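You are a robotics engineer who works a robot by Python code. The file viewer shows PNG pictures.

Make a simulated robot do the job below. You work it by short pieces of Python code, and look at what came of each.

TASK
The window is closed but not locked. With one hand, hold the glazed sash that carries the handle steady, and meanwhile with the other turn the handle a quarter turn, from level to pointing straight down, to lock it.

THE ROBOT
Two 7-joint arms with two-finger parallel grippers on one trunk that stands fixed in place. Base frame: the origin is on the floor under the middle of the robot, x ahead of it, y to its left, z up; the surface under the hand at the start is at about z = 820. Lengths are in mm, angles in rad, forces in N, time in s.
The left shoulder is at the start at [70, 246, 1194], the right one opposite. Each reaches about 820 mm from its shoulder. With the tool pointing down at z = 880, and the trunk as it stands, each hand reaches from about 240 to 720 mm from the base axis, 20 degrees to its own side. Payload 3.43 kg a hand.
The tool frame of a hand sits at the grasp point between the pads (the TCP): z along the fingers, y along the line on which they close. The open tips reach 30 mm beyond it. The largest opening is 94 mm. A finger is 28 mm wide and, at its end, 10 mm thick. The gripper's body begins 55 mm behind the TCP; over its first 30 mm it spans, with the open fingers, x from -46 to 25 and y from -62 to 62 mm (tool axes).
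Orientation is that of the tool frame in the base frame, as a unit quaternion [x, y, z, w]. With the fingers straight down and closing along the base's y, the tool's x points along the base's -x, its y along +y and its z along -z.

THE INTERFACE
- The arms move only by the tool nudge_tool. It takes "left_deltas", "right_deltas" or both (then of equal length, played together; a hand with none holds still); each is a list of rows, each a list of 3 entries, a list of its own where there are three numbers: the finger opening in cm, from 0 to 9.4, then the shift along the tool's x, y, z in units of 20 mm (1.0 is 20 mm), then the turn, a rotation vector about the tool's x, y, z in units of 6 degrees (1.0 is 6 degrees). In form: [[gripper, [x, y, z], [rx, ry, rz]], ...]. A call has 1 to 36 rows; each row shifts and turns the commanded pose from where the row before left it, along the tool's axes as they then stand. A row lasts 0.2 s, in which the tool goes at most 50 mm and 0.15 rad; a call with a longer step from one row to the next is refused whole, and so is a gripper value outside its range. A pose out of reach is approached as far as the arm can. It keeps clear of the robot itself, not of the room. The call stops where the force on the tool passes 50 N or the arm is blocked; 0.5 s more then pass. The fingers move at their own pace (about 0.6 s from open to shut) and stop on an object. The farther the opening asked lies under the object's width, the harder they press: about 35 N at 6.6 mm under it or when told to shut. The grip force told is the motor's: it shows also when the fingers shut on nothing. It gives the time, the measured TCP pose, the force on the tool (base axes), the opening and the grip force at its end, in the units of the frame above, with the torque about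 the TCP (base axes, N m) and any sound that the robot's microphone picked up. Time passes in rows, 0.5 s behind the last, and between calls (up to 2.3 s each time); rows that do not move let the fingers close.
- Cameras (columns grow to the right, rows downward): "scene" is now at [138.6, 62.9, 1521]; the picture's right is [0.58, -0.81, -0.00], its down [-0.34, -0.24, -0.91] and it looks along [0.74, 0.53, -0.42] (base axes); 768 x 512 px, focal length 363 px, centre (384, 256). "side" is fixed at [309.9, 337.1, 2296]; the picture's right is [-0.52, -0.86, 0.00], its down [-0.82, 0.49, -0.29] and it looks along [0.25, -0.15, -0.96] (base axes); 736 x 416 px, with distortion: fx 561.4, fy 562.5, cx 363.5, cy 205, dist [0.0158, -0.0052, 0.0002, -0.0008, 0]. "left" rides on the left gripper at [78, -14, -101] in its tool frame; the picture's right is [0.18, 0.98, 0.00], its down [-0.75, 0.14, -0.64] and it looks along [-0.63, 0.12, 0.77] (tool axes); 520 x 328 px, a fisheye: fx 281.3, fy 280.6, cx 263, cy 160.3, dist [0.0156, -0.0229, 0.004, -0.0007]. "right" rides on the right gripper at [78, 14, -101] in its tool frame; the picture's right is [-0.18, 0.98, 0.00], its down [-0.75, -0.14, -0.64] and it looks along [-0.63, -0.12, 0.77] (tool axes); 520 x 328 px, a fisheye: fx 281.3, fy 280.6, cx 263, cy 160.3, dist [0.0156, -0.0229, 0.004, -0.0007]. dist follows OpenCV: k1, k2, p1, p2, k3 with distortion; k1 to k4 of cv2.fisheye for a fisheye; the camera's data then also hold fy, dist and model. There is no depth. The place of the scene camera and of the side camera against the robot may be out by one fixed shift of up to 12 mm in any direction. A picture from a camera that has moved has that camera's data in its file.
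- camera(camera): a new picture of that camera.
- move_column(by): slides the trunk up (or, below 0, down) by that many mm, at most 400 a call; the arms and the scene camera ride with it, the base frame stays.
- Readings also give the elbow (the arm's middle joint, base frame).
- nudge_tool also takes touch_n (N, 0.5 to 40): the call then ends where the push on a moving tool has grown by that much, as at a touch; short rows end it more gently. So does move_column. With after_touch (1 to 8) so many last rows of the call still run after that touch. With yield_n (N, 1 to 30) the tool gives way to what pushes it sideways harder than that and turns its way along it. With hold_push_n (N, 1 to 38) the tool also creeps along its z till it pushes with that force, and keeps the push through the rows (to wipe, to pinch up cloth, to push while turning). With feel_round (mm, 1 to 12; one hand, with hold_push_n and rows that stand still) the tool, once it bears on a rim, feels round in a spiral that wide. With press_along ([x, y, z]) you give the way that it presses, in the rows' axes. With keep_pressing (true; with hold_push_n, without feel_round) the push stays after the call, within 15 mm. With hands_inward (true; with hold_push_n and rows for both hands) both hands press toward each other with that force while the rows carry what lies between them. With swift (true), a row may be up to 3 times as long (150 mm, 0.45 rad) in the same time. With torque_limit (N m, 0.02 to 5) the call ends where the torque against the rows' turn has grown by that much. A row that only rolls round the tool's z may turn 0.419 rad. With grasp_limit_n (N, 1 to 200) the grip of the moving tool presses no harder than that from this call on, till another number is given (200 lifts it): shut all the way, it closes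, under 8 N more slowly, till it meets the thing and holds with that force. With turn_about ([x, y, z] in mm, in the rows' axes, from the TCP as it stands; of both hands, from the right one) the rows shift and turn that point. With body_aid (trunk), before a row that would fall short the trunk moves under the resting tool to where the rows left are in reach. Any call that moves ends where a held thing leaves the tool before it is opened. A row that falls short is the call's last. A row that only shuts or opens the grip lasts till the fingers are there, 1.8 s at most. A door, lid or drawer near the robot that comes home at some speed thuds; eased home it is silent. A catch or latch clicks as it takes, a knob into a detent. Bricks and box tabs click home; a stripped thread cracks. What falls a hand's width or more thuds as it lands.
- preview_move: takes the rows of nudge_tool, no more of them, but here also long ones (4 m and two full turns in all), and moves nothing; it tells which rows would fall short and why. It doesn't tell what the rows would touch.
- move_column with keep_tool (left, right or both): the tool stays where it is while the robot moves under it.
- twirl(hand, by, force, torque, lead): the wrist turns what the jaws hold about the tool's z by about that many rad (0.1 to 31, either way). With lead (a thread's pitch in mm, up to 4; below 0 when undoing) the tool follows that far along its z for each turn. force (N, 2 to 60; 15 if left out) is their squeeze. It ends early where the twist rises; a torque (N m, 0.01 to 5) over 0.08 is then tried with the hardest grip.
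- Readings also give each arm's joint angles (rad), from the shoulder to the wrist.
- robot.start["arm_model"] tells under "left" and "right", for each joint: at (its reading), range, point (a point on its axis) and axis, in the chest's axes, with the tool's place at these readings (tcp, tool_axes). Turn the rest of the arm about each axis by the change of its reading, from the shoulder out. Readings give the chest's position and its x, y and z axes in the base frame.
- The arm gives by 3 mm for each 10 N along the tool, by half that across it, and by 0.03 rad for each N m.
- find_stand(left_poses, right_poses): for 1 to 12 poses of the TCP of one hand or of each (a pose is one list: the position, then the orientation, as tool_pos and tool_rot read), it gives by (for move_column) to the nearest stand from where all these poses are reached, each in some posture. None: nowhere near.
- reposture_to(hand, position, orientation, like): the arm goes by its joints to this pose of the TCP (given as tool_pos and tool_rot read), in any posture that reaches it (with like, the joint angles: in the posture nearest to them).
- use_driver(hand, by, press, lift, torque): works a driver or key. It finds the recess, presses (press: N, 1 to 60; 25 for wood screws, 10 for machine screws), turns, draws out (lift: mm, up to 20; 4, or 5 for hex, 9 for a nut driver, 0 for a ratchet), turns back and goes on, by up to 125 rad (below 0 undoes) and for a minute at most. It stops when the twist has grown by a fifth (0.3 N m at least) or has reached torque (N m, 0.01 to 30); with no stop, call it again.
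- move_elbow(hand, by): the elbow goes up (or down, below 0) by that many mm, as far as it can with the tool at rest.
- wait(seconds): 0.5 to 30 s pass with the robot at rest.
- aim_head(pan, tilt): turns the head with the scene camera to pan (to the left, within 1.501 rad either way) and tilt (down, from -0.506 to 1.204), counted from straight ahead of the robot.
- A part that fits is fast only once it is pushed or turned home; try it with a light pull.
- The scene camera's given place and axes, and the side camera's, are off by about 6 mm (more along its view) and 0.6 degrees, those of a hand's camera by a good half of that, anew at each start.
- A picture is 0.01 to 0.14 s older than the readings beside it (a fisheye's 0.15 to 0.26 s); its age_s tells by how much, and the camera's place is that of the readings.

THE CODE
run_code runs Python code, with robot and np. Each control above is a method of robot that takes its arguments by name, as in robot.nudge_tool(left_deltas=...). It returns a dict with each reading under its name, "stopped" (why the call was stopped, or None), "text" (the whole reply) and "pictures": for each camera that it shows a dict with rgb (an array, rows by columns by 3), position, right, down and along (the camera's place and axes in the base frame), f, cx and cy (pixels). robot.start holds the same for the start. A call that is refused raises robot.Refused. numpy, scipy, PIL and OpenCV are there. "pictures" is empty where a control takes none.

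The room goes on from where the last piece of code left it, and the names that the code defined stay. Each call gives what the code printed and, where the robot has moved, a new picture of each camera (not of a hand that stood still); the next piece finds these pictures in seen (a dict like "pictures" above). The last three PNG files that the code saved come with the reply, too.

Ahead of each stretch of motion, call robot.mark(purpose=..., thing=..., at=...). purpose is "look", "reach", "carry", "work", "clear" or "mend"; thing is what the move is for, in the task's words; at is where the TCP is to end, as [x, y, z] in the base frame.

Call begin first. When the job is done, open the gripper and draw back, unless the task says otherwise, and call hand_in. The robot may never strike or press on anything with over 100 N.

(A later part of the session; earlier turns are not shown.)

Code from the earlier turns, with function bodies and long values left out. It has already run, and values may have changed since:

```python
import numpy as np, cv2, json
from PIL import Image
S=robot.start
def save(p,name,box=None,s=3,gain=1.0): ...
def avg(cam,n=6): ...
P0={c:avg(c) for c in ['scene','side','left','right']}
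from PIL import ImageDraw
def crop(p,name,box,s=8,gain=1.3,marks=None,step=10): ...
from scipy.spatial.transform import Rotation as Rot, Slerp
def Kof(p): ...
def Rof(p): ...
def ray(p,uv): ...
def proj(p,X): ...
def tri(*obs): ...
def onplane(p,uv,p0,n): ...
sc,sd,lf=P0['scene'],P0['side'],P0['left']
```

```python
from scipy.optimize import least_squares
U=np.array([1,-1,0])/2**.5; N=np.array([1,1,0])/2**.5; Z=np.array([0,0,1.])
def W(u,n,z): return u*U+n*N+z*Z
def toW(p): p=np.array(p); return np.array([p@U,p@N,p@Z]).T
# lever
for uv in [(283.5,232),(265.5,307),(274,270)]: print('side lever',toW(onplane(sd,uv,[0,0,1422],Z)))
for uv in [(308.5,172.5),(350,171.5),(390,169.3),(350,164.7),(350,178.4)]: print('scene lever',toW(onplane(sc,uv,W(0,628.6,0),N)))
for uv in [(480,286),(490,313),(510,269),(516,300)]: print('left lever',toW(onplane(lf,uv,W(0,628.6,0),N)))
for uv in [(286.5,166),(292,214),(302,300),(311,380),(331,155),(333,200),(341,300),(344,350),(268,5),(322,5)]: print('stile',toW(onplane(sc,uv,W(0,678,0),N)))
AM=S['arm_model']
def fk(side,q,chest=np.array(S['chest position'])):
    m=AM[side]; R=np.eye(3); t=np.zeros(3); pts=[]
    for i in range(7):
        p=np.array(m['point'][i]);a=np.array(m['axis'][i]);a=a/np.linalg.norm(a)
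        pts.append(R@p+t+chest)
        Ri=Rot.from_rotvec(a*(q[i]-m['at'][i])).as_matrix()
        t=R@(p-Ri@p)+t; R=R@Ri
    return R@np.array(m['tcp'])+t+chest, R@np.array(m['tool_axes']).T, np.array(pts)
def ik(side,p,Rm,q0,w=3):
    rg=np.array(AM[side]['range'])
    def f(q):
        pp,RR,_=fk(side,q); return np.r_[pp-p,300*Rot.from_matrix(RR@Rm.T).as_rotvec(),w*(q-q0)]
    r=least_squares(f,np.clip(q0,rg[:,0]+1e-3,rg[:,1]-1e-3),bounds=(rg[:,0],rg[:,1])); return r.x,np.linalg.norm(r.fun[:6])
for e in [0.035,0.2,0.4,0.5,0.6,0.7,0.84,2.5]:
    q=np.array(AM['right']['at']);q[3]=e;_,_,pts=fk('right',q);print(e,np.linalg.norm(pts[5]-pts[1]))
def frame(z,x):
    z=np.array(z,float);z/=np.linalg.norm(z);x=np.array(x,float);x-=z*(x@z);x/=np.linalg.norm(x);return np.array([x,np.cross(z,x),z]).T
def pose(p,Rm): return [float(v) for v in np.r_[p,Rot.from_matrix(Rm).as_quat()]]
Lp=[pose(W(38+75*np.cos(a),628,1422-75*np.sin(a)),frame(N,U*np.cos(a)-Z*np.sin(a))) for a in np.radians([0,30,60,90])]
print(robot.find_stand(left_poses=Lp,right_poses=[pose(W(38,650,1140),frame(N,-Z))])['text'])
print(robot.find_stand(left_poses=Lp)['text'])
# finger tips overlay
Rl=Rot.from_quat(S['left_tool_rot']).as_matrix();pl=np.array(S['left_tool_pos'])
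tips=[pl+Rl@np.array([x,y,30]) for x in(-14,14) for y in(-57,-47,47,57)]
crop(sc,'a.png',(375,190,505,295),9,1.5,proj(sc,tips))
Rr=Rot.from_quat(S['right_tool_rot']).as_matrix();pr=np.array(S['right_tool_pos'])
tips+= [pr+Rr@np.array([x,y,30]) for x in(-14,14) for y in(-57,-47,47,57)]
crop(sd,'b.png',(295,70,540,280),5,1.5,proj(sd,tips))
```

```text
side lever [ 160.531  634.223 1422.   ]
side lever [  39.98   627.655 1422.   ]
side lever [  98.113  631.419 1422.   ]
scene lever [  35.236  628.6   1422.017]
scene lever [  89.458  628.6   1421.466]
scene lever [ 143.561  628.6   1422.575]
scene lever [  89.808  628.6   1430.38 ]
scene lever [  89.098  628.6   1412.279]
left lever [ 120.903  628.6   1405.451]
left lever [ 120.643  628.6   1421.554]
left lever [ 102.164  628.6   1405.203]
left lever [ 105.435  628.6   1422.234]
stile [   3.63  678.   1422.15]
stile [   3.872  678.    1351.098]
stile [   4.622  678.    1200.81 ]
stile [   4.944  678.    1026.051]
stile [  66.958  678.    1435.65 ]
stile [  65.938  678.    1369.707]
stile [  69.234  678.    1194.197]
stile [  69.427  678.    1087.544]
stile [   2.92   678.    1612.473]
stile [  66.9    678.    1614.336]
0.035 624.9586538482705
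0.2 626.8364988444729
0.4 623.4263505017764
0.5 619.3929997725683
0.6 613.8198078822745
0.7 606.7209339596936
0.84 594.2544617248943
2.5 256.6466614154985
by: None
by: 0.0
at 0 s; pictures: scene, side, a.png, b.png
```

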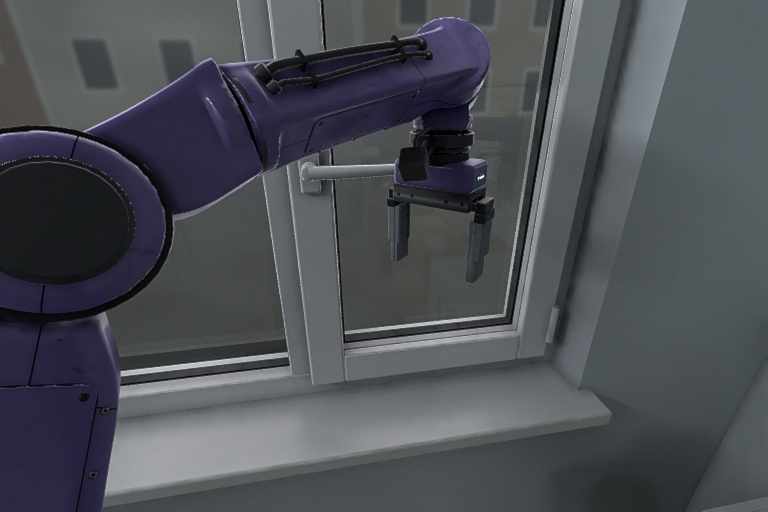

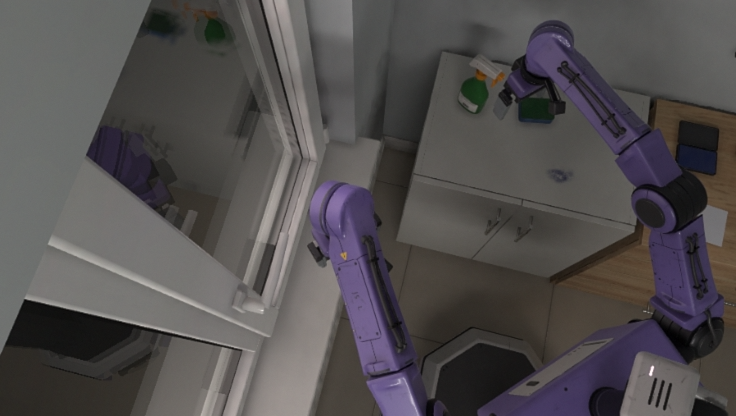

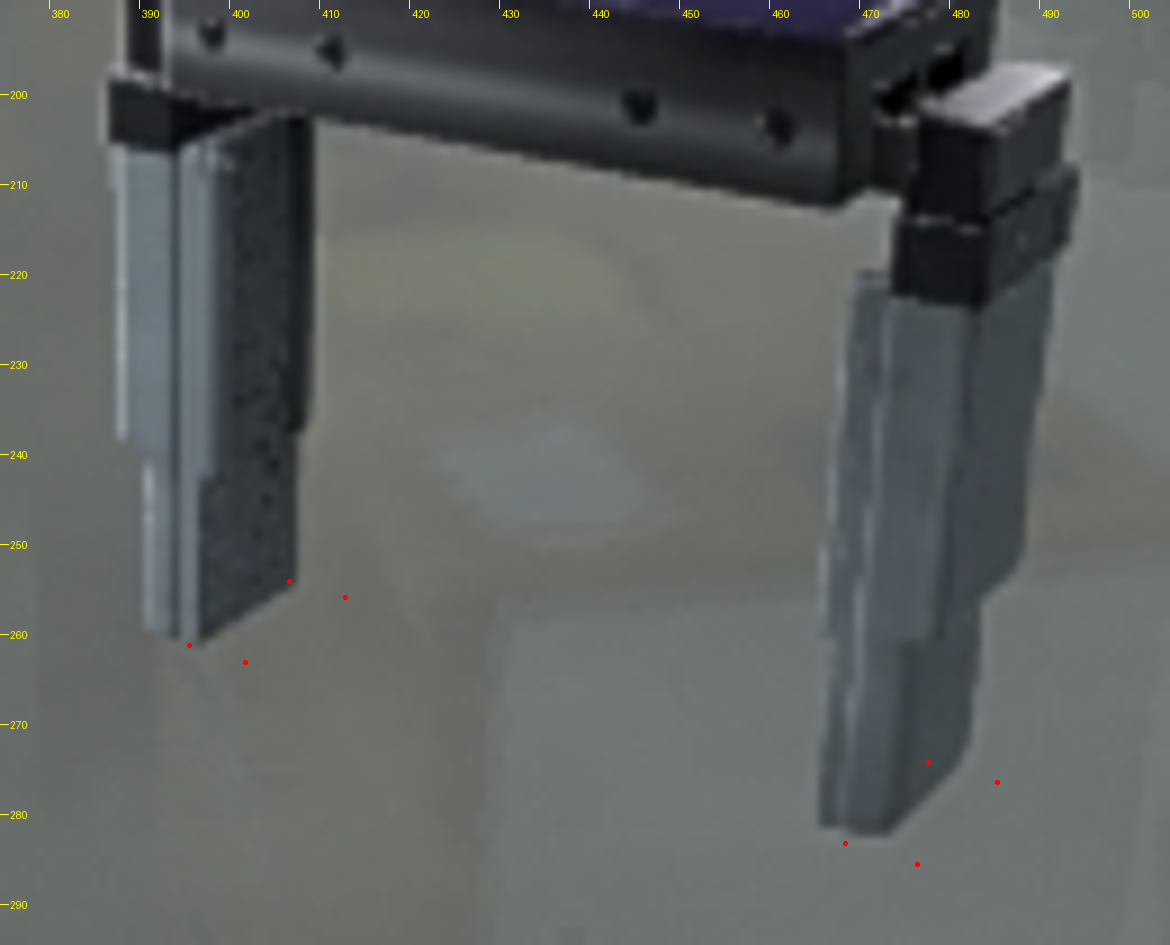

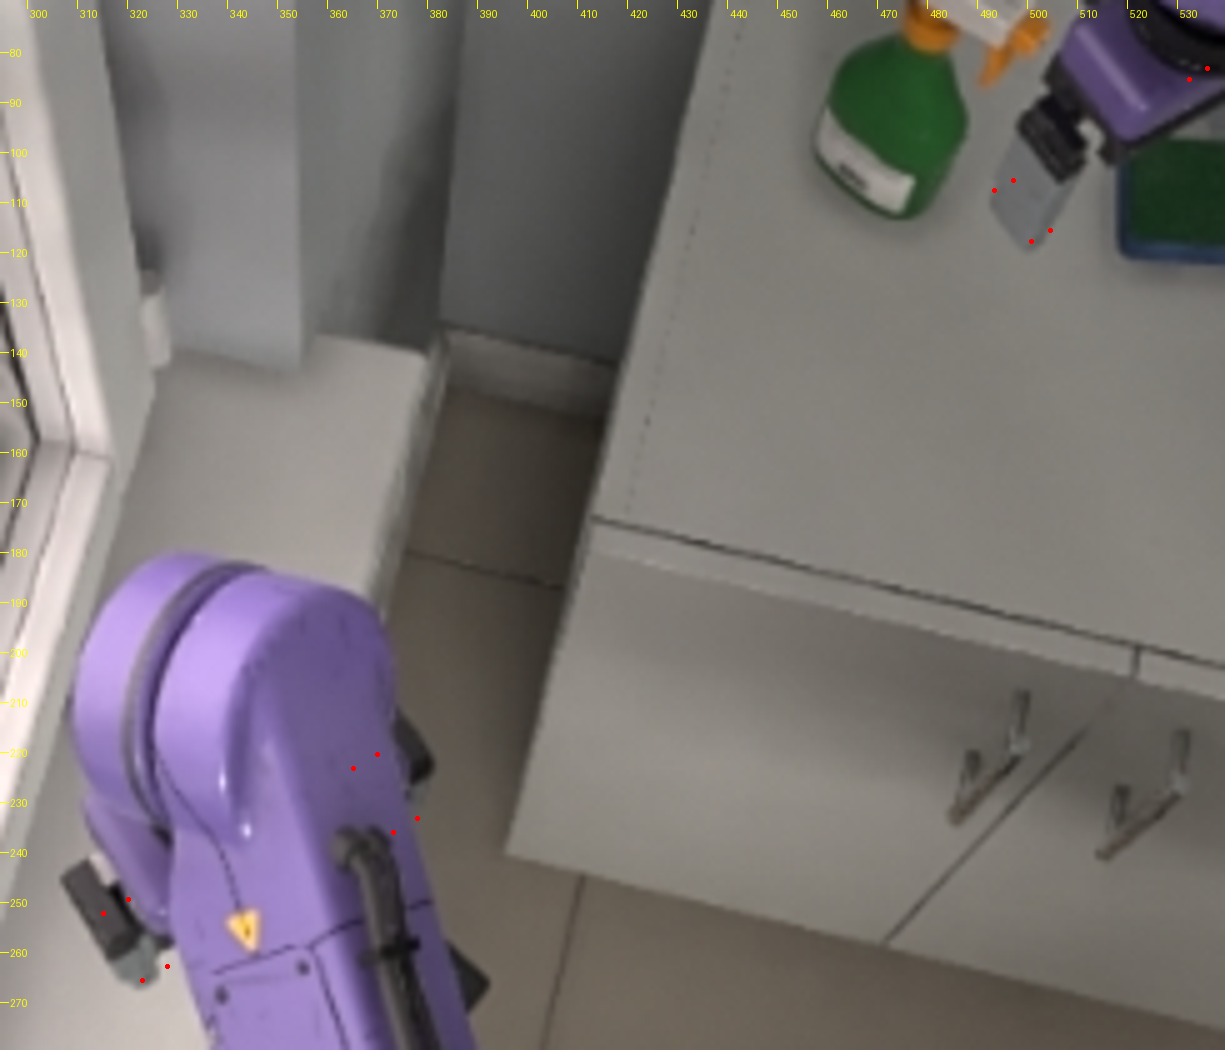

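```python
import time
def zdir(yaw,pitch):  # yaw to the left of the window normal, pitch downward (deg)
    y,p=np.radians([yaw,pitch]); return (N*np.cos(y)-U*np.sin(y))*np.cos(p)-Z*np.sin(p)
t0=time.time()
for (u,z) in [(40,1150),(40,1060),(120,1045),(200,1045),(280,1045),(360,1045),(445,1194),(445,1100)]:
    out=[]
    for yaw in (0,15,30,45):
        for pitch in (0,15):
            zz=zdir(yaw,pitch); p=W(u,680,z)-30*zz
            r=robot.find_stand(right_poses=[pose(p,frame(zz,-Z))])
            out.append((yaw,pitch,r['by']))
    print(u,z,out)
print(time.time()-t0)
```

```text
40 1150 [(0, 0, None), (0, 15, None), (15, 0, None), (15, 15, None), (30, 0, None), (30, 15, None), (45, 0, None), (45, 15, None)]
40 1060 [(0, 0, None), (0, 15, None), (15, 0, None), (15, 15, None), (30, 0, None), (30, 15, None), (45, 0, None), (45, 15, None)]
120 1045 [(0, 0, None), (0, 15, None), (15, 0, None), (15, 15, None), (30, 0, None), (30, 15, None), (45, 0, None), (45, 15, None)]
200 1045 [(0, 0, -100.0), (0, 15, None), (15, 0, -100.0), (15, 15, None), (30, 0, None), (30, 15, None), (45, 0, None), (45, 15, None)]
280 1045 [(0, 0, -100.0), (0, 15, None), (15, 0, None), (15, 15, None), (30, 0, None), (30, 15, None), (45, 0, None), (45, 15, None)]
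360 1045 [(0, 0, None), (0, 15, None), (15, 0, None), (15, 15, None), (30, 0, None), (30, 15, None), (45, 0, None), (45, 15, None)]
445 1194 [(0, 0, None), (0, 15, None), (15, 0, None), (15, 15, None), (30, 0, None), (30, 15, None), (45, 0, None), (45, 15, None)]
445 1100 [(0, 0, None), (0, 15, None), (15, 0, None), (15, 15, None), (30, 0, None), (30, 15, None), (45, 0, None), (45, 15, None)]
8.895803689956665
at 0 s; pictures: scene, side
```

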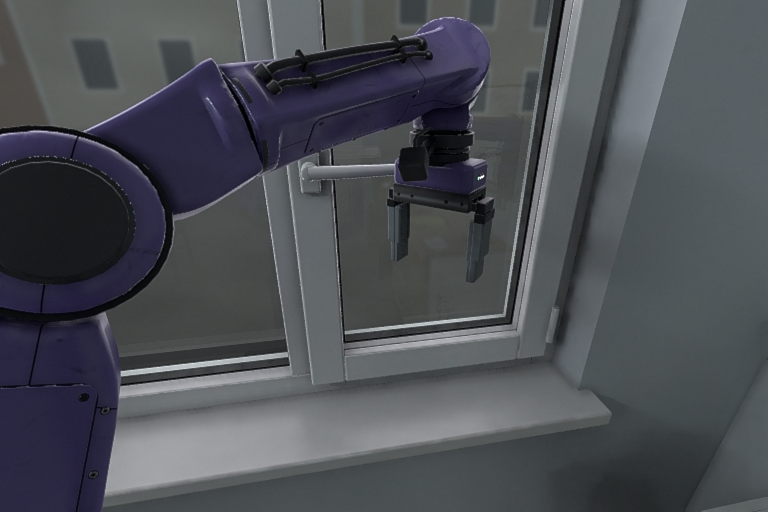

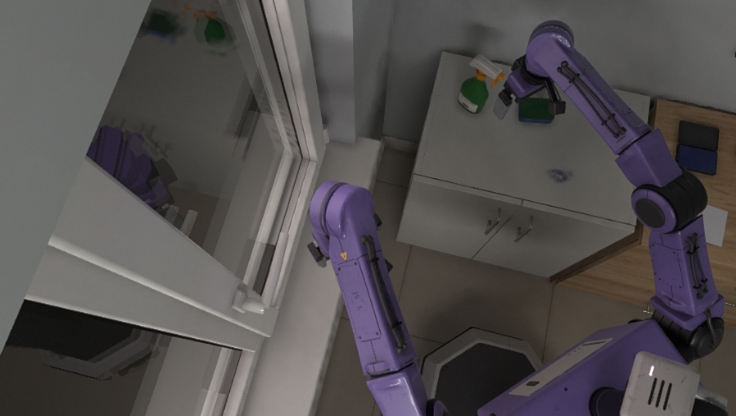

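```python
from scipy.optimize import minimize
ch0=np.array(S['chest position'])
def maxreach(u,z,dz,pitch,yaw,marg=0.03):
    zz=zdir(yaw,pitch); best=None
    rg=np.array(AM['right']['range'])[:4]
    for q0 in ([1.6,-.3,1.5,.9],[1.6,-.3,-1.5,.9]):
        tip=lambda q: toW(fk('right',np.r_[q,0,0,0],ch0+[0,0,dz])[2][5]+220*zz)
        r=minimize(lambda q:-tip(q)[1]/100,q0,bounds=[(a+marg,b-marg) for a,b in rg],constraints=[{'type':'eq','fun':lambda q:(tip(q)[[0,2]]-[u,z])/100}],method='SLSQP')
        if r.success and (best is None or -r.fun*100>best[0]): best=(-r.fun*100,r.x)
    return best
for u in (40,120,160,200,240,280,320,360):
    print(u,[(dz,p,y,round(maxreach(u,1048,dz,p,y)[0])) for dz,p,y in [(0,10,0),(-50,7,0),(-100,4,0),(-100,8,0),(-50,7,8),(-50,7,15),(-50,7,25)]], maxreach(u,1048,-50,7,5)[1])
def rows_to(p0,R0,poses,grips):
    rows=[];p,R=np.array(p0,float),R0
    for (p1,R1),g in zip(poses,grips):
        rows.append([float(g),(R.T@(p1-p)/20).tolist(),(Rot.from_matrix(R.T@R1).as_rotvec()/np.radians(6)).tolist()]);p,R=p1,R1
    return rows
def line(p0,R0,p1,R1,n,ease=True):
    s=np.arange(1,n+1)/n
    if ease: s=s*s*(3-2*s)
    rv=Rot.from_matrix(R0.T@R1).as_rotvec()
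    return [(p0+(p1-p0)*a,R0@Rot.from_rotvec(rv*a).as_matrix()) for a in s]
for xd,nm in [(Z,'up'),(U,'right'),(-U,'left')]:
    zz=zdir(3,8);R1=frame(zz,xd);p1=W(250,686,1048+50)-30*zz
    r=robot.preview_move(right_deltas=rows_to(pr,Rr,line(pr,Rr,p1,R1,24),[0]*24)); print(nm,np.degrees(np.linalg.norm(Rot.from_matrix(Rr.T@R1).as_rotvec())),r['text'])
```

```text
40 [(0, 10, 0, 571), (-50, 7, 0, 570), (-100, 4, 0, 569), (-100, 8, 0, 567), (-50, 7, 8, 602), (-50, 7, 15, 620), (-50, 7, 25, 632)] [ 1.286 -0.371  1.571  1.326]
120 [(0, 10, 0, 640), (-50, 7, 0, 645), (-100, 4, 0, 647), (-100, 8, 0, 646), (-50, 7, 8, 661), (-50, 7, 15, 668), (-50, 7, 25, 668)] [ 1.369 -0.371  1.571  1.027]
160 [(0, 10, 0, 663), (-50, 7, 0, 668), (-100, 4, 0, 671), (-100, 8, 0, 670), (-50, 7, 8, 679), (-50, 7, 15, 683), (-50, 7, 25, 678)] [ 1.391 -0.371  1.571  0.896]
200 [(0, 10, 0, 679), (-50, 7, 0, 685), (-100, 4, 0, 688), (-100, 8, 0, 687), (-50, 7, 8, 692), (-50, 7, 15, 692), (-50, 7, 25, 682)] [ 1.407 -0.371  1.571  0.771]
240 [(0, 10, 0, 690), (-50, 7, 0, 696), (-100, 4, 0, 699), (-100, 8, 0, 698), (-50, 7, 8, 699), (-50, 7, 15, 696), (-50, 7, 25, 682)] [ 1.419 -0.371  1.571  0.651]
280 [(0, 10, 0, 696), (-50, 7, 0, 702), (-100, 4, 0, 706), (-100, 8, 0, 705), (-50, 7, 8, 701), (-50, 7, 15, 695), (-50, 7, 25, 677)] [ 1.429 -0.371  1.571  0.532]
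320 [(0, 10, 0, 697), (-50, 7, 0, 703), (-100, 4, 0, 707), (-100, 8, 0, 706), (-50, 7, 8, 699), (-50, 7, 15, 689), (-50, 7, 25, 667)] [ 1.436 -0.371  1.57   0.413]
360 [(0, 10, 0, 693), (-50, 7, 0, 700), (-100, 4, 0, 704), (-100, 8, 0, 703), (-50, 7, 8, 692), (-50, 7, 15, 679), (-50, 7, 25, 653)] [ 1.442 -0.371  1.57   0.293]
up 144.36195135090315 every row is in reach
right 148.15366770338176 every row is in reach
left 90.57492576191014 every row is in reach
at 0 s; pictures: scene, side
```

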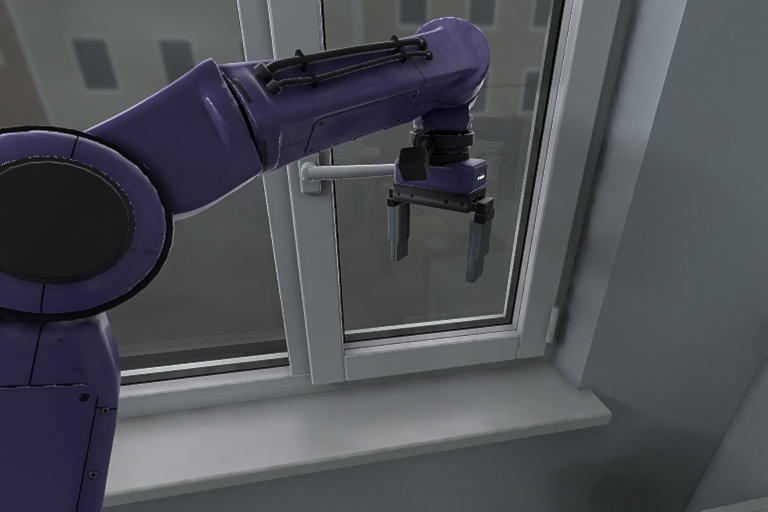

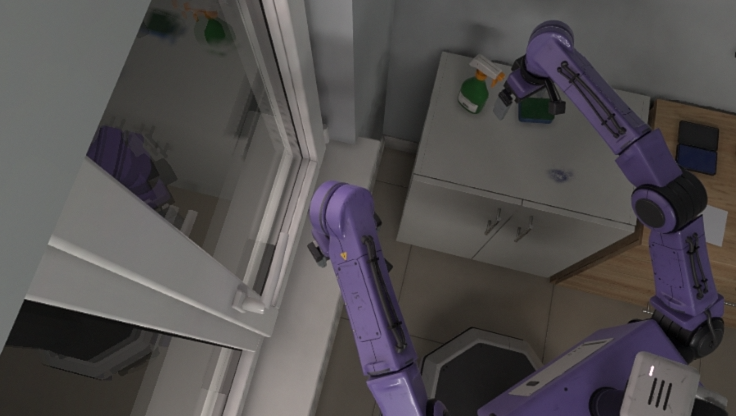

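```python
for xd,nm in [(-U,'left'),(Z,'up')]:
  for u,dz,pit in [(240,0,12),(270,0,12),(240,60,12),(270,60,12),(240,60,8)]:
    zz=zdir(3,pit);R1=frame(zz,xd);p1=W(u,670,1050+dz)-30*zz
    ps=line(pr,Rr,p1,R1,24)+[(p1+N*4*k,R1) for k in range(1,11)]
    r=robot.preview_move(right_deltas=rows_to(pr,Rr,ps,[0]*34)); print(nm,u,dz,pit,r['text'][:400])
HUB=W(41,633,1417); RG=75
for sgn in (1,-1):
    R1=frame(N,sgn*U);p1=HUB+U*RG-N*80
    ps=line(pl,Rl,p1,R1,22)+[(p1+N*40*k,R1) for k in(1,2)]+[(HUB+RG*(U*np.cos(a)-Z*np.sin(a)),frame(N,sgn*(U*np.cos(a)-Z*np.sin(a)))) for a in np.radians(np.arange(8,97,8))]
    r=robot.preview_move(left_deltas=rows_to(pl,Rl,ps,[5]*36)); print(sgn,np.degrees(np.linalg.norm(Rot.from_matrix(Rl.T@R1).as_rotvec())),r['text'],[k for k in r])
    q=np.array(S['left_joint angles'])
    for i,(p,R) in enumerate(ps):
        q,e=ik('left',p,R,q)
        if i%3==2: print(i,q,round(e,1),toW(fk('left',q)[2][3]))
```

```text
left 240 0 12 right hand would fall short: row 31, 32, 33, 34 (row 31: joint 2 at its end (1 is at the shoulder); short by 4.0 mm and 0.0 rad; no clear posture reaches the last pose from here; with body_aid the robot looks for a place from which the rows are in reach)
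left 270 0 12 right hand would fall short: row 32, 33, 34 (row 32: joint 2 at its end (1 is at the shoulder); short by 4.0 mm and 0.0 rad; no clear posture reaches the last pose from here; with body_aid the robot looks for a place from which the rows are in reach)
left 240 60 12 right hand would fall short: row 33, 34 (row 33: joint 2 at its end (1 is at the shoulder); short by 5.0 mm and 0.0 rad; no clear posture reaches the last pose from here; with body_aid the robot looks for a place from which the rows are in reach)
left 270 60 12 right hand would fall short: row 34 (row 34: joint 2 at its end (1 is at the shoulder); short by 4.0 mm and 0.0 rad; no clear posture reaches the last pose from here; with body_aid the robot looks for a place from which the rows are in reach)
left 240 60 8 right hand would fall short: row 33, 34 (row 33: joint 2 at its end (1 is at the shoulder); short by 4.0 mm and 0.0 rad; no clear posture reaches the last pose from here; with body_aid the robot looks for a place from which the rows are in reach)
up 240 0 12 right hand would fall short: row 31, 32, 33, 34 (row 31: joint 2 at its end (1 is at the shoulder); short by 4.0 mm and 0.0 rad; no clear posture reaches the last pose from here; with body_aid the robot looks for a place from which the rows are in reach)
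up 270 0 12 right hand would fall short: row 32, 33, 34 (row 32: joint 2 at its end (1 is at the shoulder); short by 5.0 mm and 0.0 rad; no clear posture reaches the last pose from here; with body_aid the robot looks for a place from which the rows are in reach)
up 240 60 12 right hand would fall short: row 33, 34 (row 33: joint 2 at its end (1 is at the shoulder); short by 7.0 mm and 0.0 rad; no clear posture reaches the last pose from here; with body_aid the robot looks for a place from which the rows are in reach)
up 270 60 12 right hand would fall short: row 33, 34 (row 33: joint 2 at its end (1 is at the shoulder); short by 3.0 mm and 0.0 rad; no clear posture reaches the last pose from here; with body_aid the robot looks for a place from which the rows are in reach)
up 240 60 8 right hand would fall short: row 33, 34 (row 33: joint 2 at its end (1 is at the shoulder); short by 6.0 mm and 0.0 rad; no clear posture reaches the last pose from here; with body_aid the robot looks for a place from which the rows are in reach)
1 148.52253227109037 left hand would fall short: row 16, 17, 18, 19, 20, 21, 22, 23, 24, 25, 26, 27, 28, 29 (row 16: joint 1, 7 at its end (1 is at the shoulder); short by 8.0 mm and 0.192 rad; another posture of the arm reaches the last pose; with body_aid the robot looks for a place from which the rows are in reach) ['stopped', 'text', 'left hand would fall short', 'pictures']
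2 [ 2.842  0.297  0.38   1.211  0.291 -2.005  0.989] 0.0 [-100.767  353.465 1453.468]
5 [ 2.967  0.516  0.511  1.444 -0.075 -1.707  1.219] 0.1 [-167.536  365.843 1444.568]
8 [ 2.967  0.867  0.811  1.738 -0.664 -1.572  1.79 ] 0.0 [-232.227  409.412 1391.176]
11 [ 2.967  1.03   0.928  2.    -1.156 -1.561  2.414] 0.0 [-258.959  424.015 1357.765]
14 [ 2.967  1.034  0.927  2.133 -1.47  -1.709  3.002] 9.9 [-259.467  424.348 1356.941]
17 [ 1.351  0.676  2.566  2.106 -2.241 -2.486  3.002] 45.9 [ -77.8    509.847 1166.971]
20 [ 1.288  0.499  2.566  2.064 -2.629 -2.511  3.002] 52.5 [ -30.314  494.645 1144.767]
23 [ 1.342  0.717  2.566  1.924 -2.51  -2.251  3.002] 27.2 [ -89.658  511.508 1166.353]
26 [ 1.273  0.841  2.532  2.06  -2.342 -2.381  2.837] 0.0 [-125.595  512.658 1156.962]
29 [ 1.253  1.006  2.471  2.154 -2.245 -2.365  2.544] 0.0 [-171.564  509.639 1162.929]
32 [ 1.253  1.188  2.428  2.244 -2.167 -2.303  2.202] 0.0 [-220.276  498.495 1175.916]
35 [ 1.269  1.364  2.412  2.313 -2.111 -2.204  1.799] 0.0 [-264.767  479.418 1191.71 ]
-1 98.38014547781022 every row is in reach ['stopped', 'text', 'every row is in reach', 'pictures']
2 [ 2.796  0.248  0.4    1.151  0.301 -2.139  0.947] 0.0 [ -81.365  352.38  1451.439]
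5 [ 2.873  0.227  0.415  1.255  0.085 -2.053  0.853] 0.0 [ -91.132  333.733 1461.353]
8 [ 2.967  0.249  0.478  1.431 -0.248 -1.95   0.79 ] 0.0 [-113.22   318.291 1469.044]
11 [ 2.967  0.43   0.69   1.653 -0.663 -2.047  0.898] 0.0 [-149.268  346.358 1456.948]
14 [ 2.967  0.576  0.785  1.871 -0.998 -2.125  0.912] 0.0 [-178.514  368.829 1440.741]
17 [ 2.967  0.701  0.813  2.039 -1.281 -2.156  0.857] 0.0 [-202.662  387.455 1422.005]
20 [ 2.967  0.778  0.814  2.123 -1.453 -2.151  0.794] 0.0 [-216.645  398.08  1408.572]
23 [ 2.86   0.867  0.769  1.976 -1.752 -1.926  0.583] 0.0 [-217.569  425.062 1383.077]
26 [ 2.88   0.898  0.696  2.059 -1.783 -1.937  0.24 ] 0.0 [-225.702  427.    1376.756]
29 [ 2.937  0.965  0.604  2.153 -1.829 -1.945 -0.14 ] 0.0 [-244.181  427.974 1364.149]
32 [ 2.967  1.127  0.585  2.243 -1.903 -1.997 -0.605] 0.0 [-270.94   438.216 1326.625]
35 [ 2.967  1.341  0.643  2.313 -1.987 -2.044 -1.161] 0.0 [-295.007  447.229 1271.83 ]
at 0 s; pictures: scene, side
```

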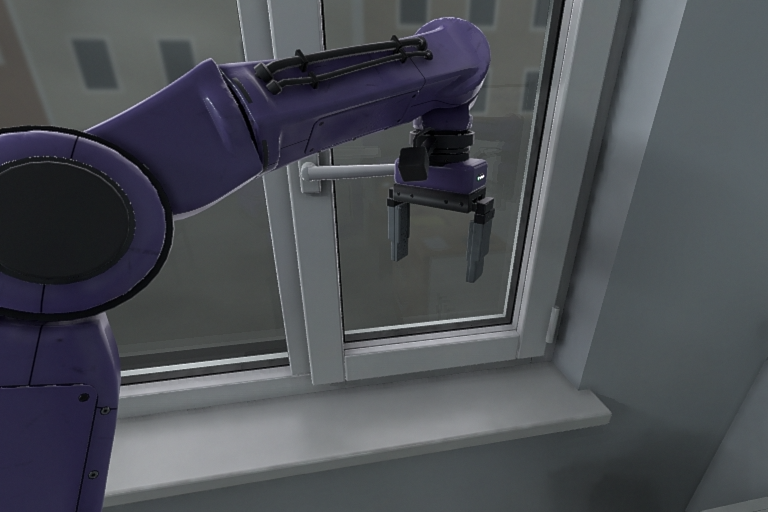

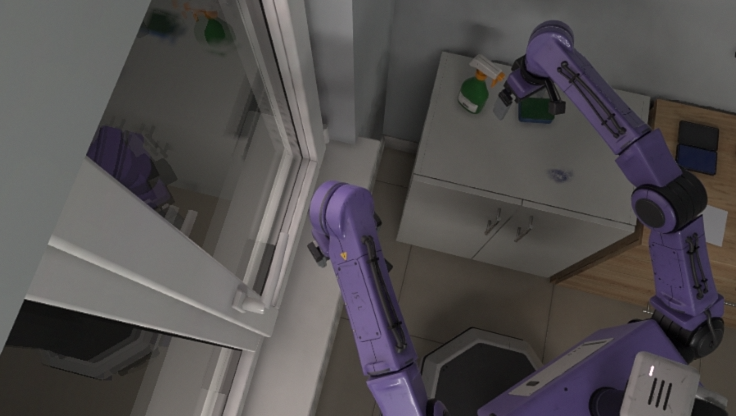

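```python
def box(x,y,z,n=5): return np.array([[a,b,c] for a in np.linspace(*x,n) for b in np.linspace(*y,n) for c in np.linspace(*z,n)])
def cloud(g,side):
    h=g*5; cy=-14 if side=='left' else 14
    return np.vstack([box((-14,14),(h,h+15),(-55,30)),box((-14,14),(-h-15,-h),(-55,30)),box((-46,25),(-62,62),(-110,-55),7),box((-45,45),(-45,45),(-235,-110)),box((58,105),(cy-22,cy+22),(-130,-85))])
def segd(P,a,b):
    t=np.clip((P-a)@(b-a)/((b-a)@(b-a)),0,1);return np.linalg.norm(P-a-t[:,None]*(b-a),axis=1)
HUB=W(40.5,633,1417); RG=70
RL1=frame(N,-U); pL1=HUB+U*RG-N*80
zz=zdir(3,12); RR1=frame(zz,-U); pR1=W(240,655,1046)-30*zz
n=20
psL=line(pl,Rl,pL1,RL1,n); psR=line(pr,Rr,pR1,RR1,n)
s=np.arange(1,n+1)/n; se=s*s*(3-2*s)
psL=[(p-N*22*np.sin(np.pi*a),R) for (p,R),a in zip(psL,se)]
psR=[(p+(Z*25-U*30)*np.sin(np.pi*a),R) for (p,R),a in zip(psR,se)]
gL=np.interp(s,[0,.15,.6,1],[9.4,9.4,5,5]); gR=np.interp(s,[0,.15,.7,1],[9.4,9.4,0,0])
for i in range(n):
    A=toW(psL[i][0]+cloud(gL[i],'left')@psL[i][1].T); B=toW(psR[i][0]+cloud(gR[i],'right')@psR[i][1].T)
    from scipy.spatial.distance import cdist
    ov=B[B[:,1]>535]
    print(i,'L-handle',round(segd(A,np.array([40,633,1417.]),np.array([162,633,1417.])).min()-9),'L n',round(A[:,1].max()),'R n',round(B[:,1].max()),'R sill',round(ov[:,2].min()-985) if len(ov) else None,'LR',round(cdist(A,B).min()))
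rowsL=rows_to(pl,Rl,psL,gL); rowsR=rows_to(pr,Rr,psR,gR)
print(max(np.linalg.norm(r[1])*20 for r in rowsR),max(np.linalg.norm(r[2])*np.radians(6) for r in rowsL+rowsR))
print(robot.preview_move(left_deltas=rowsL,right_deltas=rowsR)['text'])
```

```text
0 L-handle 16 L n 616 R n 346 R sill None LR 372
1 L-handle 19 L n 613 R n 352 R sill None LR 362
2 L-handle 22 L n 609 R n 361 R sill None LR 345
3 L-handle 27 L n 602 R n 373 R sill None LR 324
4 L-handle 35 L n 594 R n 388 R sill None LR 299
5 L-handle 45 L n 588 R n 404 R sill None LR 272
6 L-handle 58 L n 585 R n 421 R sill None LR 246
7 L-handle 58 L n 583 R n 444 R sill None LR 221
8 L-handle 54 L n 580 R n 468 R sill None LR 200
9 L-handle 51 L n 578 R n 492 R sill None LR 182
10 L-handle 49 L n 577 R n 516 R sill None LR 172
11 L-handle 48 L n 577 R n 540 R sill 144 LR 167
12 L-handle 46 L n 578 R n 563 R sill 100 LR 168
13 L-handle 47 L n 579 R n 584 R sill 91 LR 172
14 L-handle 47 L n 580 R n 605 R sill 79 LR 180
15 L-handle 47 L n 581 R n 623 R sill 68 LR 191
16 L-handle 46 L n 582 R n 638 R sill 39 LR 202
17 L-handle 47 L n 583 R n 649 R sill 27 LR 211
18 L-handle 47 L n 583 R n 656 R sill 20 LR 217
19 L-handle 47 L n 583 R n 659 R sill 18 LR 219
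41.02134931564197 0.1283500449241153
every row is in reach
at 0 s; pictures: scene, side
```

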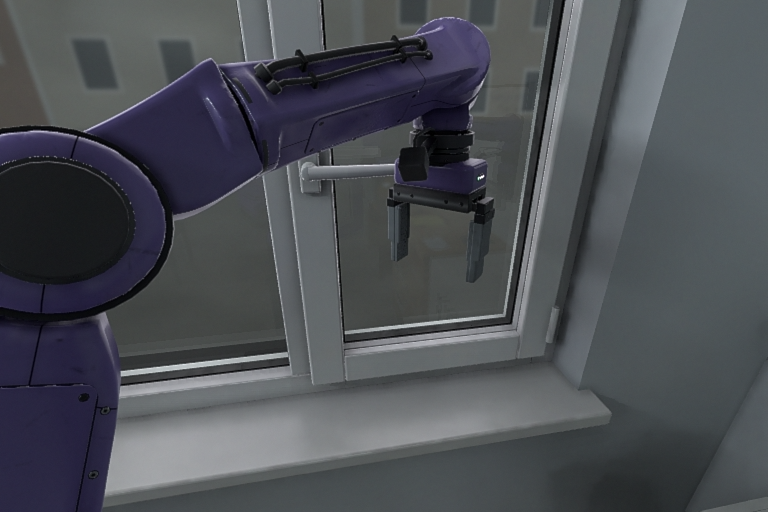

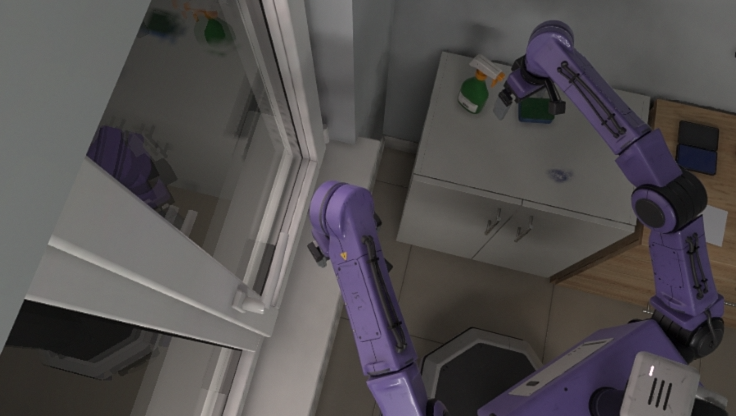

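```python
def cur(r,side): return np.array(r[side+'_tool_pos']),Rot.from_quat(r[side+'_tool_rot']).as_matrix()
def show(r):
    print(r['text'])
    for s_ in('left','right'):
        p,R=cur(r,s_); print(s_,'W',toW(p),'tip',toW(p+30*R[:,2]),'z',toW(R[:,2]),'x',toW(R[:,0]),'F',toW(r[s_+'_force']),'T',toW(r[s_+'_wrist_torque']))
robot.mark(purpose='reach',thing='glazed sash (right hand) and handle (left hand)',at=pR1.tolist())
r=robot.nudge_tool(left_deltas=rowsL,right_deltas=rowsR); show(r)
```

```text
time: 4.7
left_tool_pos: [469.5, 312.9, 1416.9]
left_tool_rot: [0.271, 0.653, 0.652, 0.272]
left_force: [-0.2, 0.3, 0.7]
left_wrist_torque: [-0.02, 0.05, 0.0]
left_opening: 49.9
left_gripper_force: 0.0
left_joint angles: [2.723, 0.925, 1.089, 2.142, -1.48, -2.375, 0.803]
left_elbow: [160.1, 460.6, 1366.4]
right_tool_pos: [613.6, 270.8, 1050.6]
right_tool_rot: [0.283, 0.724, 0.588, 0.224]
right_force: [0.6, -0.2, 0.2]
right_wrist_torque: [0.0, -0.02, -0.03]
right_opening: 0.1
right_gripper_force: 24.6
right_joint angles: [1.517, -0.195, 1.3, 1.021, -0.075, 0.428, 0.047]
right_elbow: [347.4, -162.1, 1171.2]
left joints allow a turn about the tool's z of: [3.84, -2.094]
right joints allow a turn about the tool's z of: [2.269, -1.396]
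trunk travel left (down, up): [-774.0, 66.0]
chest position: [-0.1, 1.0, 1193.7]
chest axes: [[1.0, 0.0, -0.0001], [0.0, 1.0, -0.0003], [0.0001, 0.0003, 1.0]]
head pan, tilt: [0.618, 0.431]
left W [ 110.733  553.24  1416.9  ] tip [ 110.829  583.24  1416.877] z [ 0.003  1.    -0.001] x [-1.     0.003 -0.002] F [-0.354  0.071  0.7  ] T [-0.049  0.021  0.   ]
right W [ 242.396  625.365 1050.6  ] tip [ 240.965  654.672 1044.351] z [-0.048  0.977 -0.208] x [-0.999 -0.047  0.008] F [0.566 0.283 0.2  ] T [ 0.014 -0.014 -0.03 ]
at 5 s; pictures: scene, right, left, side
```

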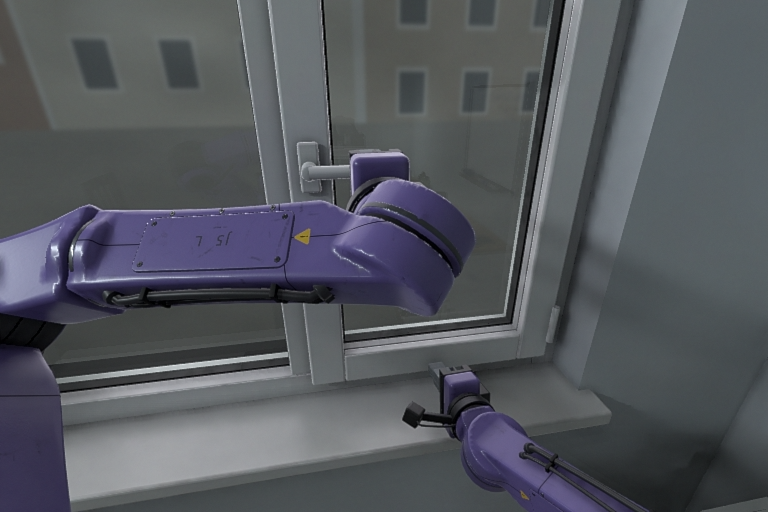

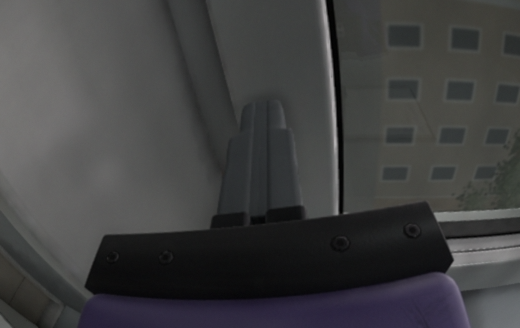

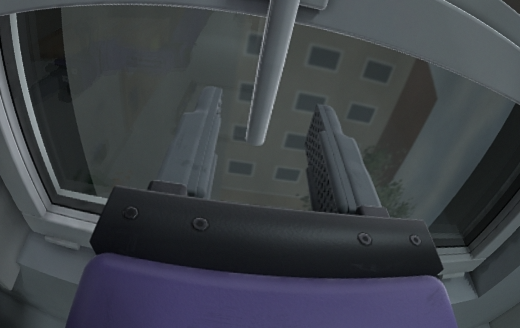

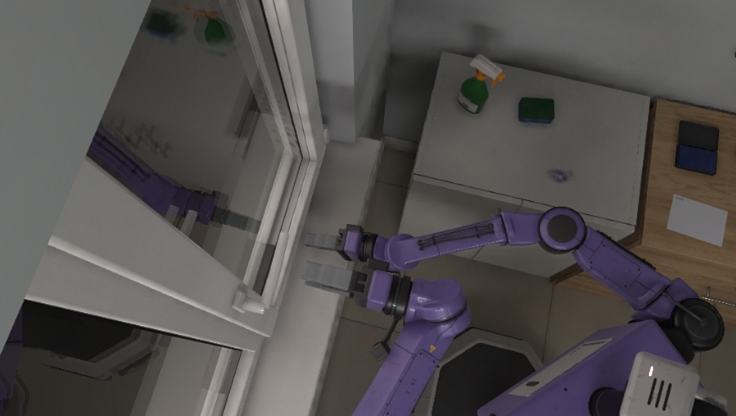

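```python
P1={c:avg(c,4) for c in ['scene','side','left','right']}
l1,r1=P1['left'],P1['right']
pL,RL=cur(r,'left');pR,RR=cur(r,'right')
mk=[W(u,633,1417+dz) for u in (60,80,100,120,140,161) for dz in(-9,9)]+[W(72,678,z) for z in range(1200,1700,50)]+[pL+RL@np.array([x,y,30]) for x in(-14,14) for y in(-35,-25,25,35)]
crop(l1,'a.png',(170,0,370,170),6,1.6,proj(l1,mk))
mk=[W(u,678,z) for u in range(180,400,30) for z in(1014,1076)]+[pR+RR@np.array([x,y,30]) for x in(14,) for y in(-10,0,10)]+[W(240,678,1044)]
crop(r1,'b.png',(150,0,380,230),5,1.8,proj(r1,mk))
mk=[pL+RL@np.array([x,35,30]) for x in(-14,14)]+[pR+RR@np.array([x,10,30]) for x in(-14,14)]+[W(u,633+d,1417) for u in (40.5,100,161) for d in(-9,9)]
crop(P1['side'],'c.png',(220,215,360,325),9,1.3,proj(P1['side'],mk))
```

```text
at 5 s; pictures: a.png, b.png, c.png
```

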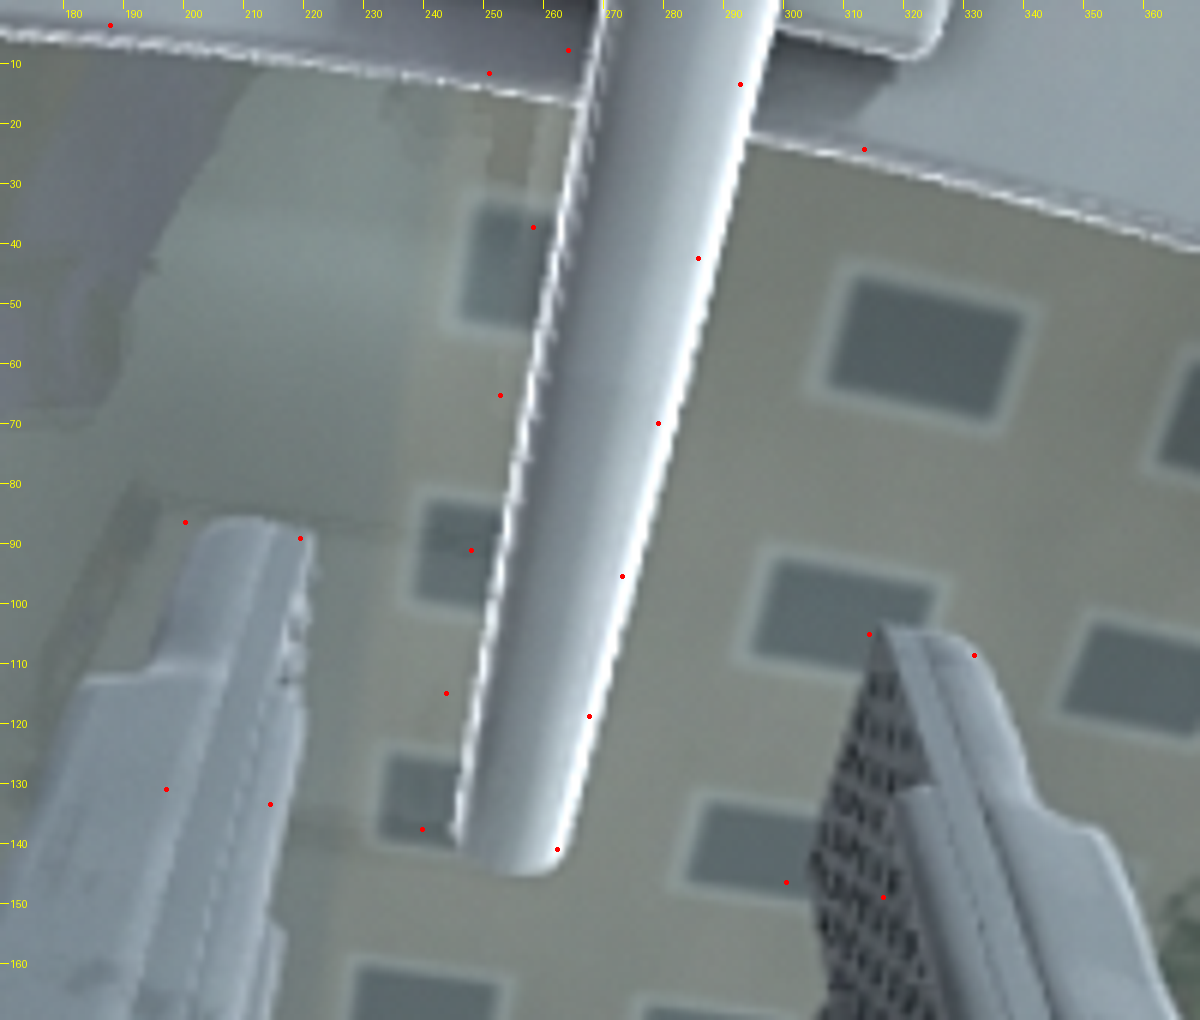

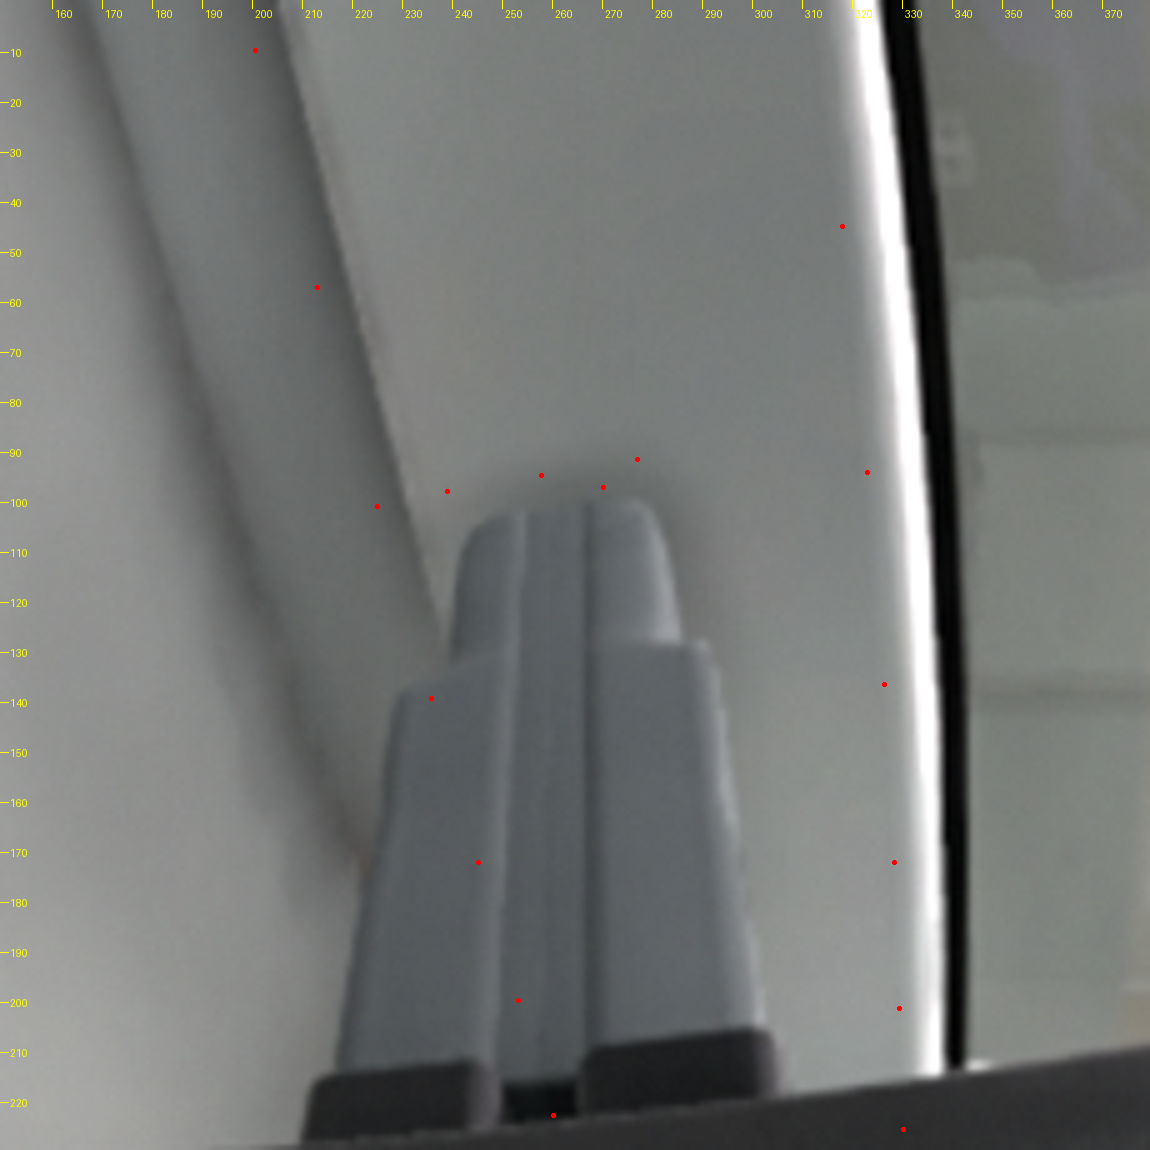

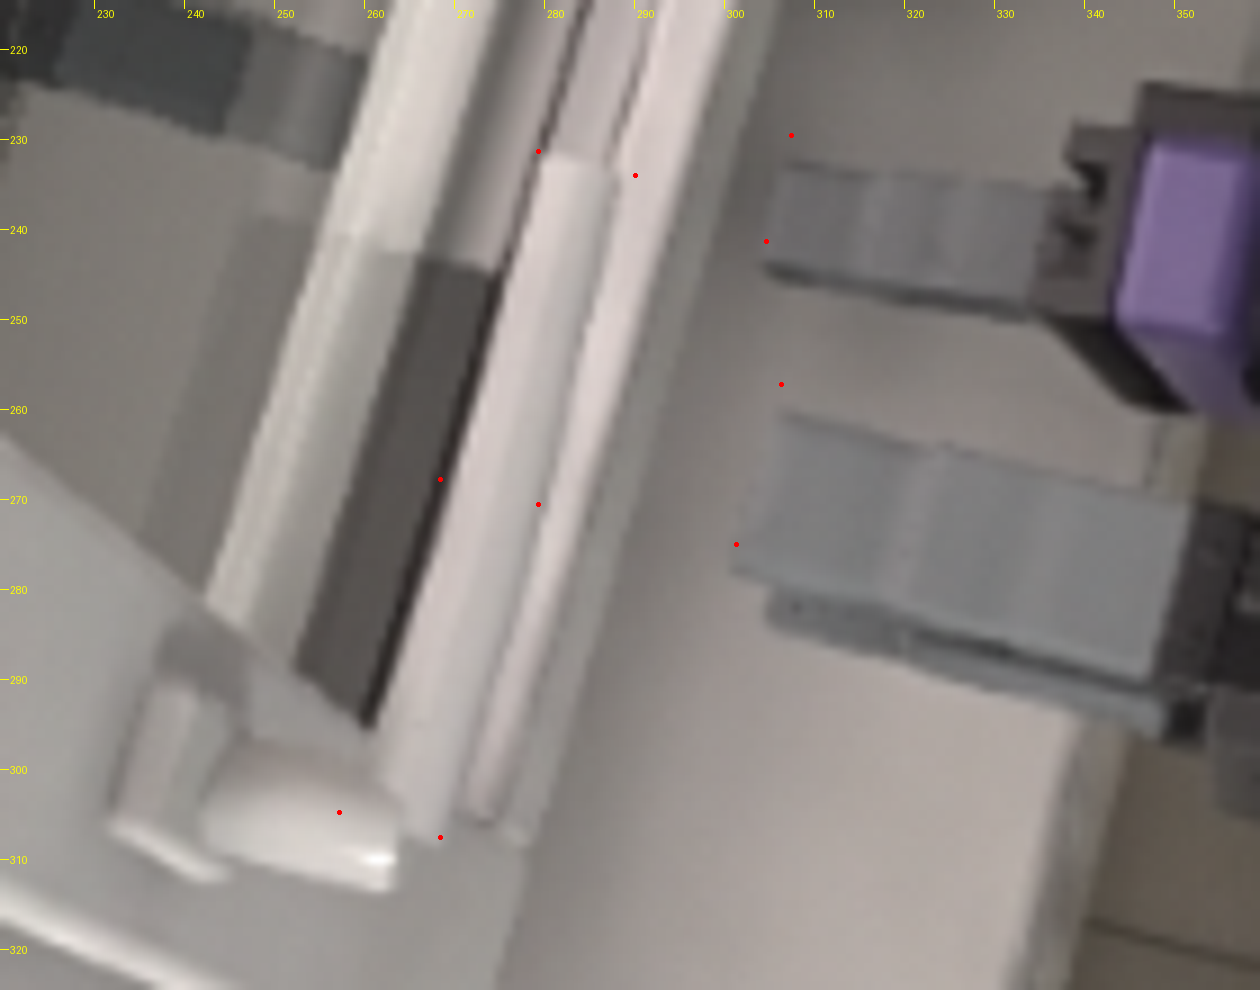

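```python
robot.mark(purpose='work',thing='glazed sash (hold it steady)',at=(pR+N*21).tolist())
r=robot.nudge_tool(right_deltas=[[0,[0,0,0],[0,0,0]]]*10,hold_push_n=15,press_along=(RR.T@N).tolist(),keep_pressing=True); show(r)
```

```text
time: 6.9
left_tool_pos: [466.8, 311.4, 1418.8]
left_tool_rot: [0.271, 0.653, 0.653, 0.272]
left_force: [0.0, -0.3, 0.2]
left_mean force: [0.08, 0.03, 0.17]
left_wrist_torque: [0.02, -0.03, 0.02]
left_opening: 49.9
left_gripper_force: 0.1
left_joint angles: [2.724, 0.925, 1.089, 2.142, -1.478, -2.377, 0.803]
left_elbow: [161.6, 460.8, 1366.4]
right_tool_pos: [624.8, 281.9, 1051.7]
right_tool_rot: [0.285, 0.723, 0.588, 0.224]
right_force: [-13.4, -9.9, -2.9]
right_mean force: [-5.02, -4.31, -1.48]
right_still pressing with: 15
right_wrist_torque: [0.02, 0.08, -0.15]
right_opening: 0.1
right_gripper_force: 24.7
right_joint angles: [1.499, -0.288, 1.29, 0.855, -0.024, 0.344, 0.054]
right_elbow: [337.5, -138.5, 1166.6]
right joints allow a turn about the tool's z of: [1.92, -1.047]
trunk travel left (down, up): [-774.0, 66.0]
chest position: [-2.0, -1.7, 1192.9]
chest axes: [[1.0, -0.0002, 0.0017], [0.0002, 1.0, 0.0017], [-0.0017, -0.0017, 1.0]]
head pan, tilt: [0.618, 0.431]
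left W [ 109.884  550.27  1418.8  ] tip [ 109.964  580.27  1418.816] z [0.003 1.    0.001] x [-1.     0.003 -0.001] F [ 0.212 -0.212  0.2  ] T [ 0.035 -0.007  0.02 ]
right W [ 242.467  641.134 1051.7  ] tip [ 241.12   670.446 1045.458] z [-0.045  0.977 -0.208] x [-0.999 -0.044  0.011] F [ -2.475 -16.476  -2.9  ] T [-0.042  0.071 -0.15 ]
at 7 s; pictures: scene, right, side
```

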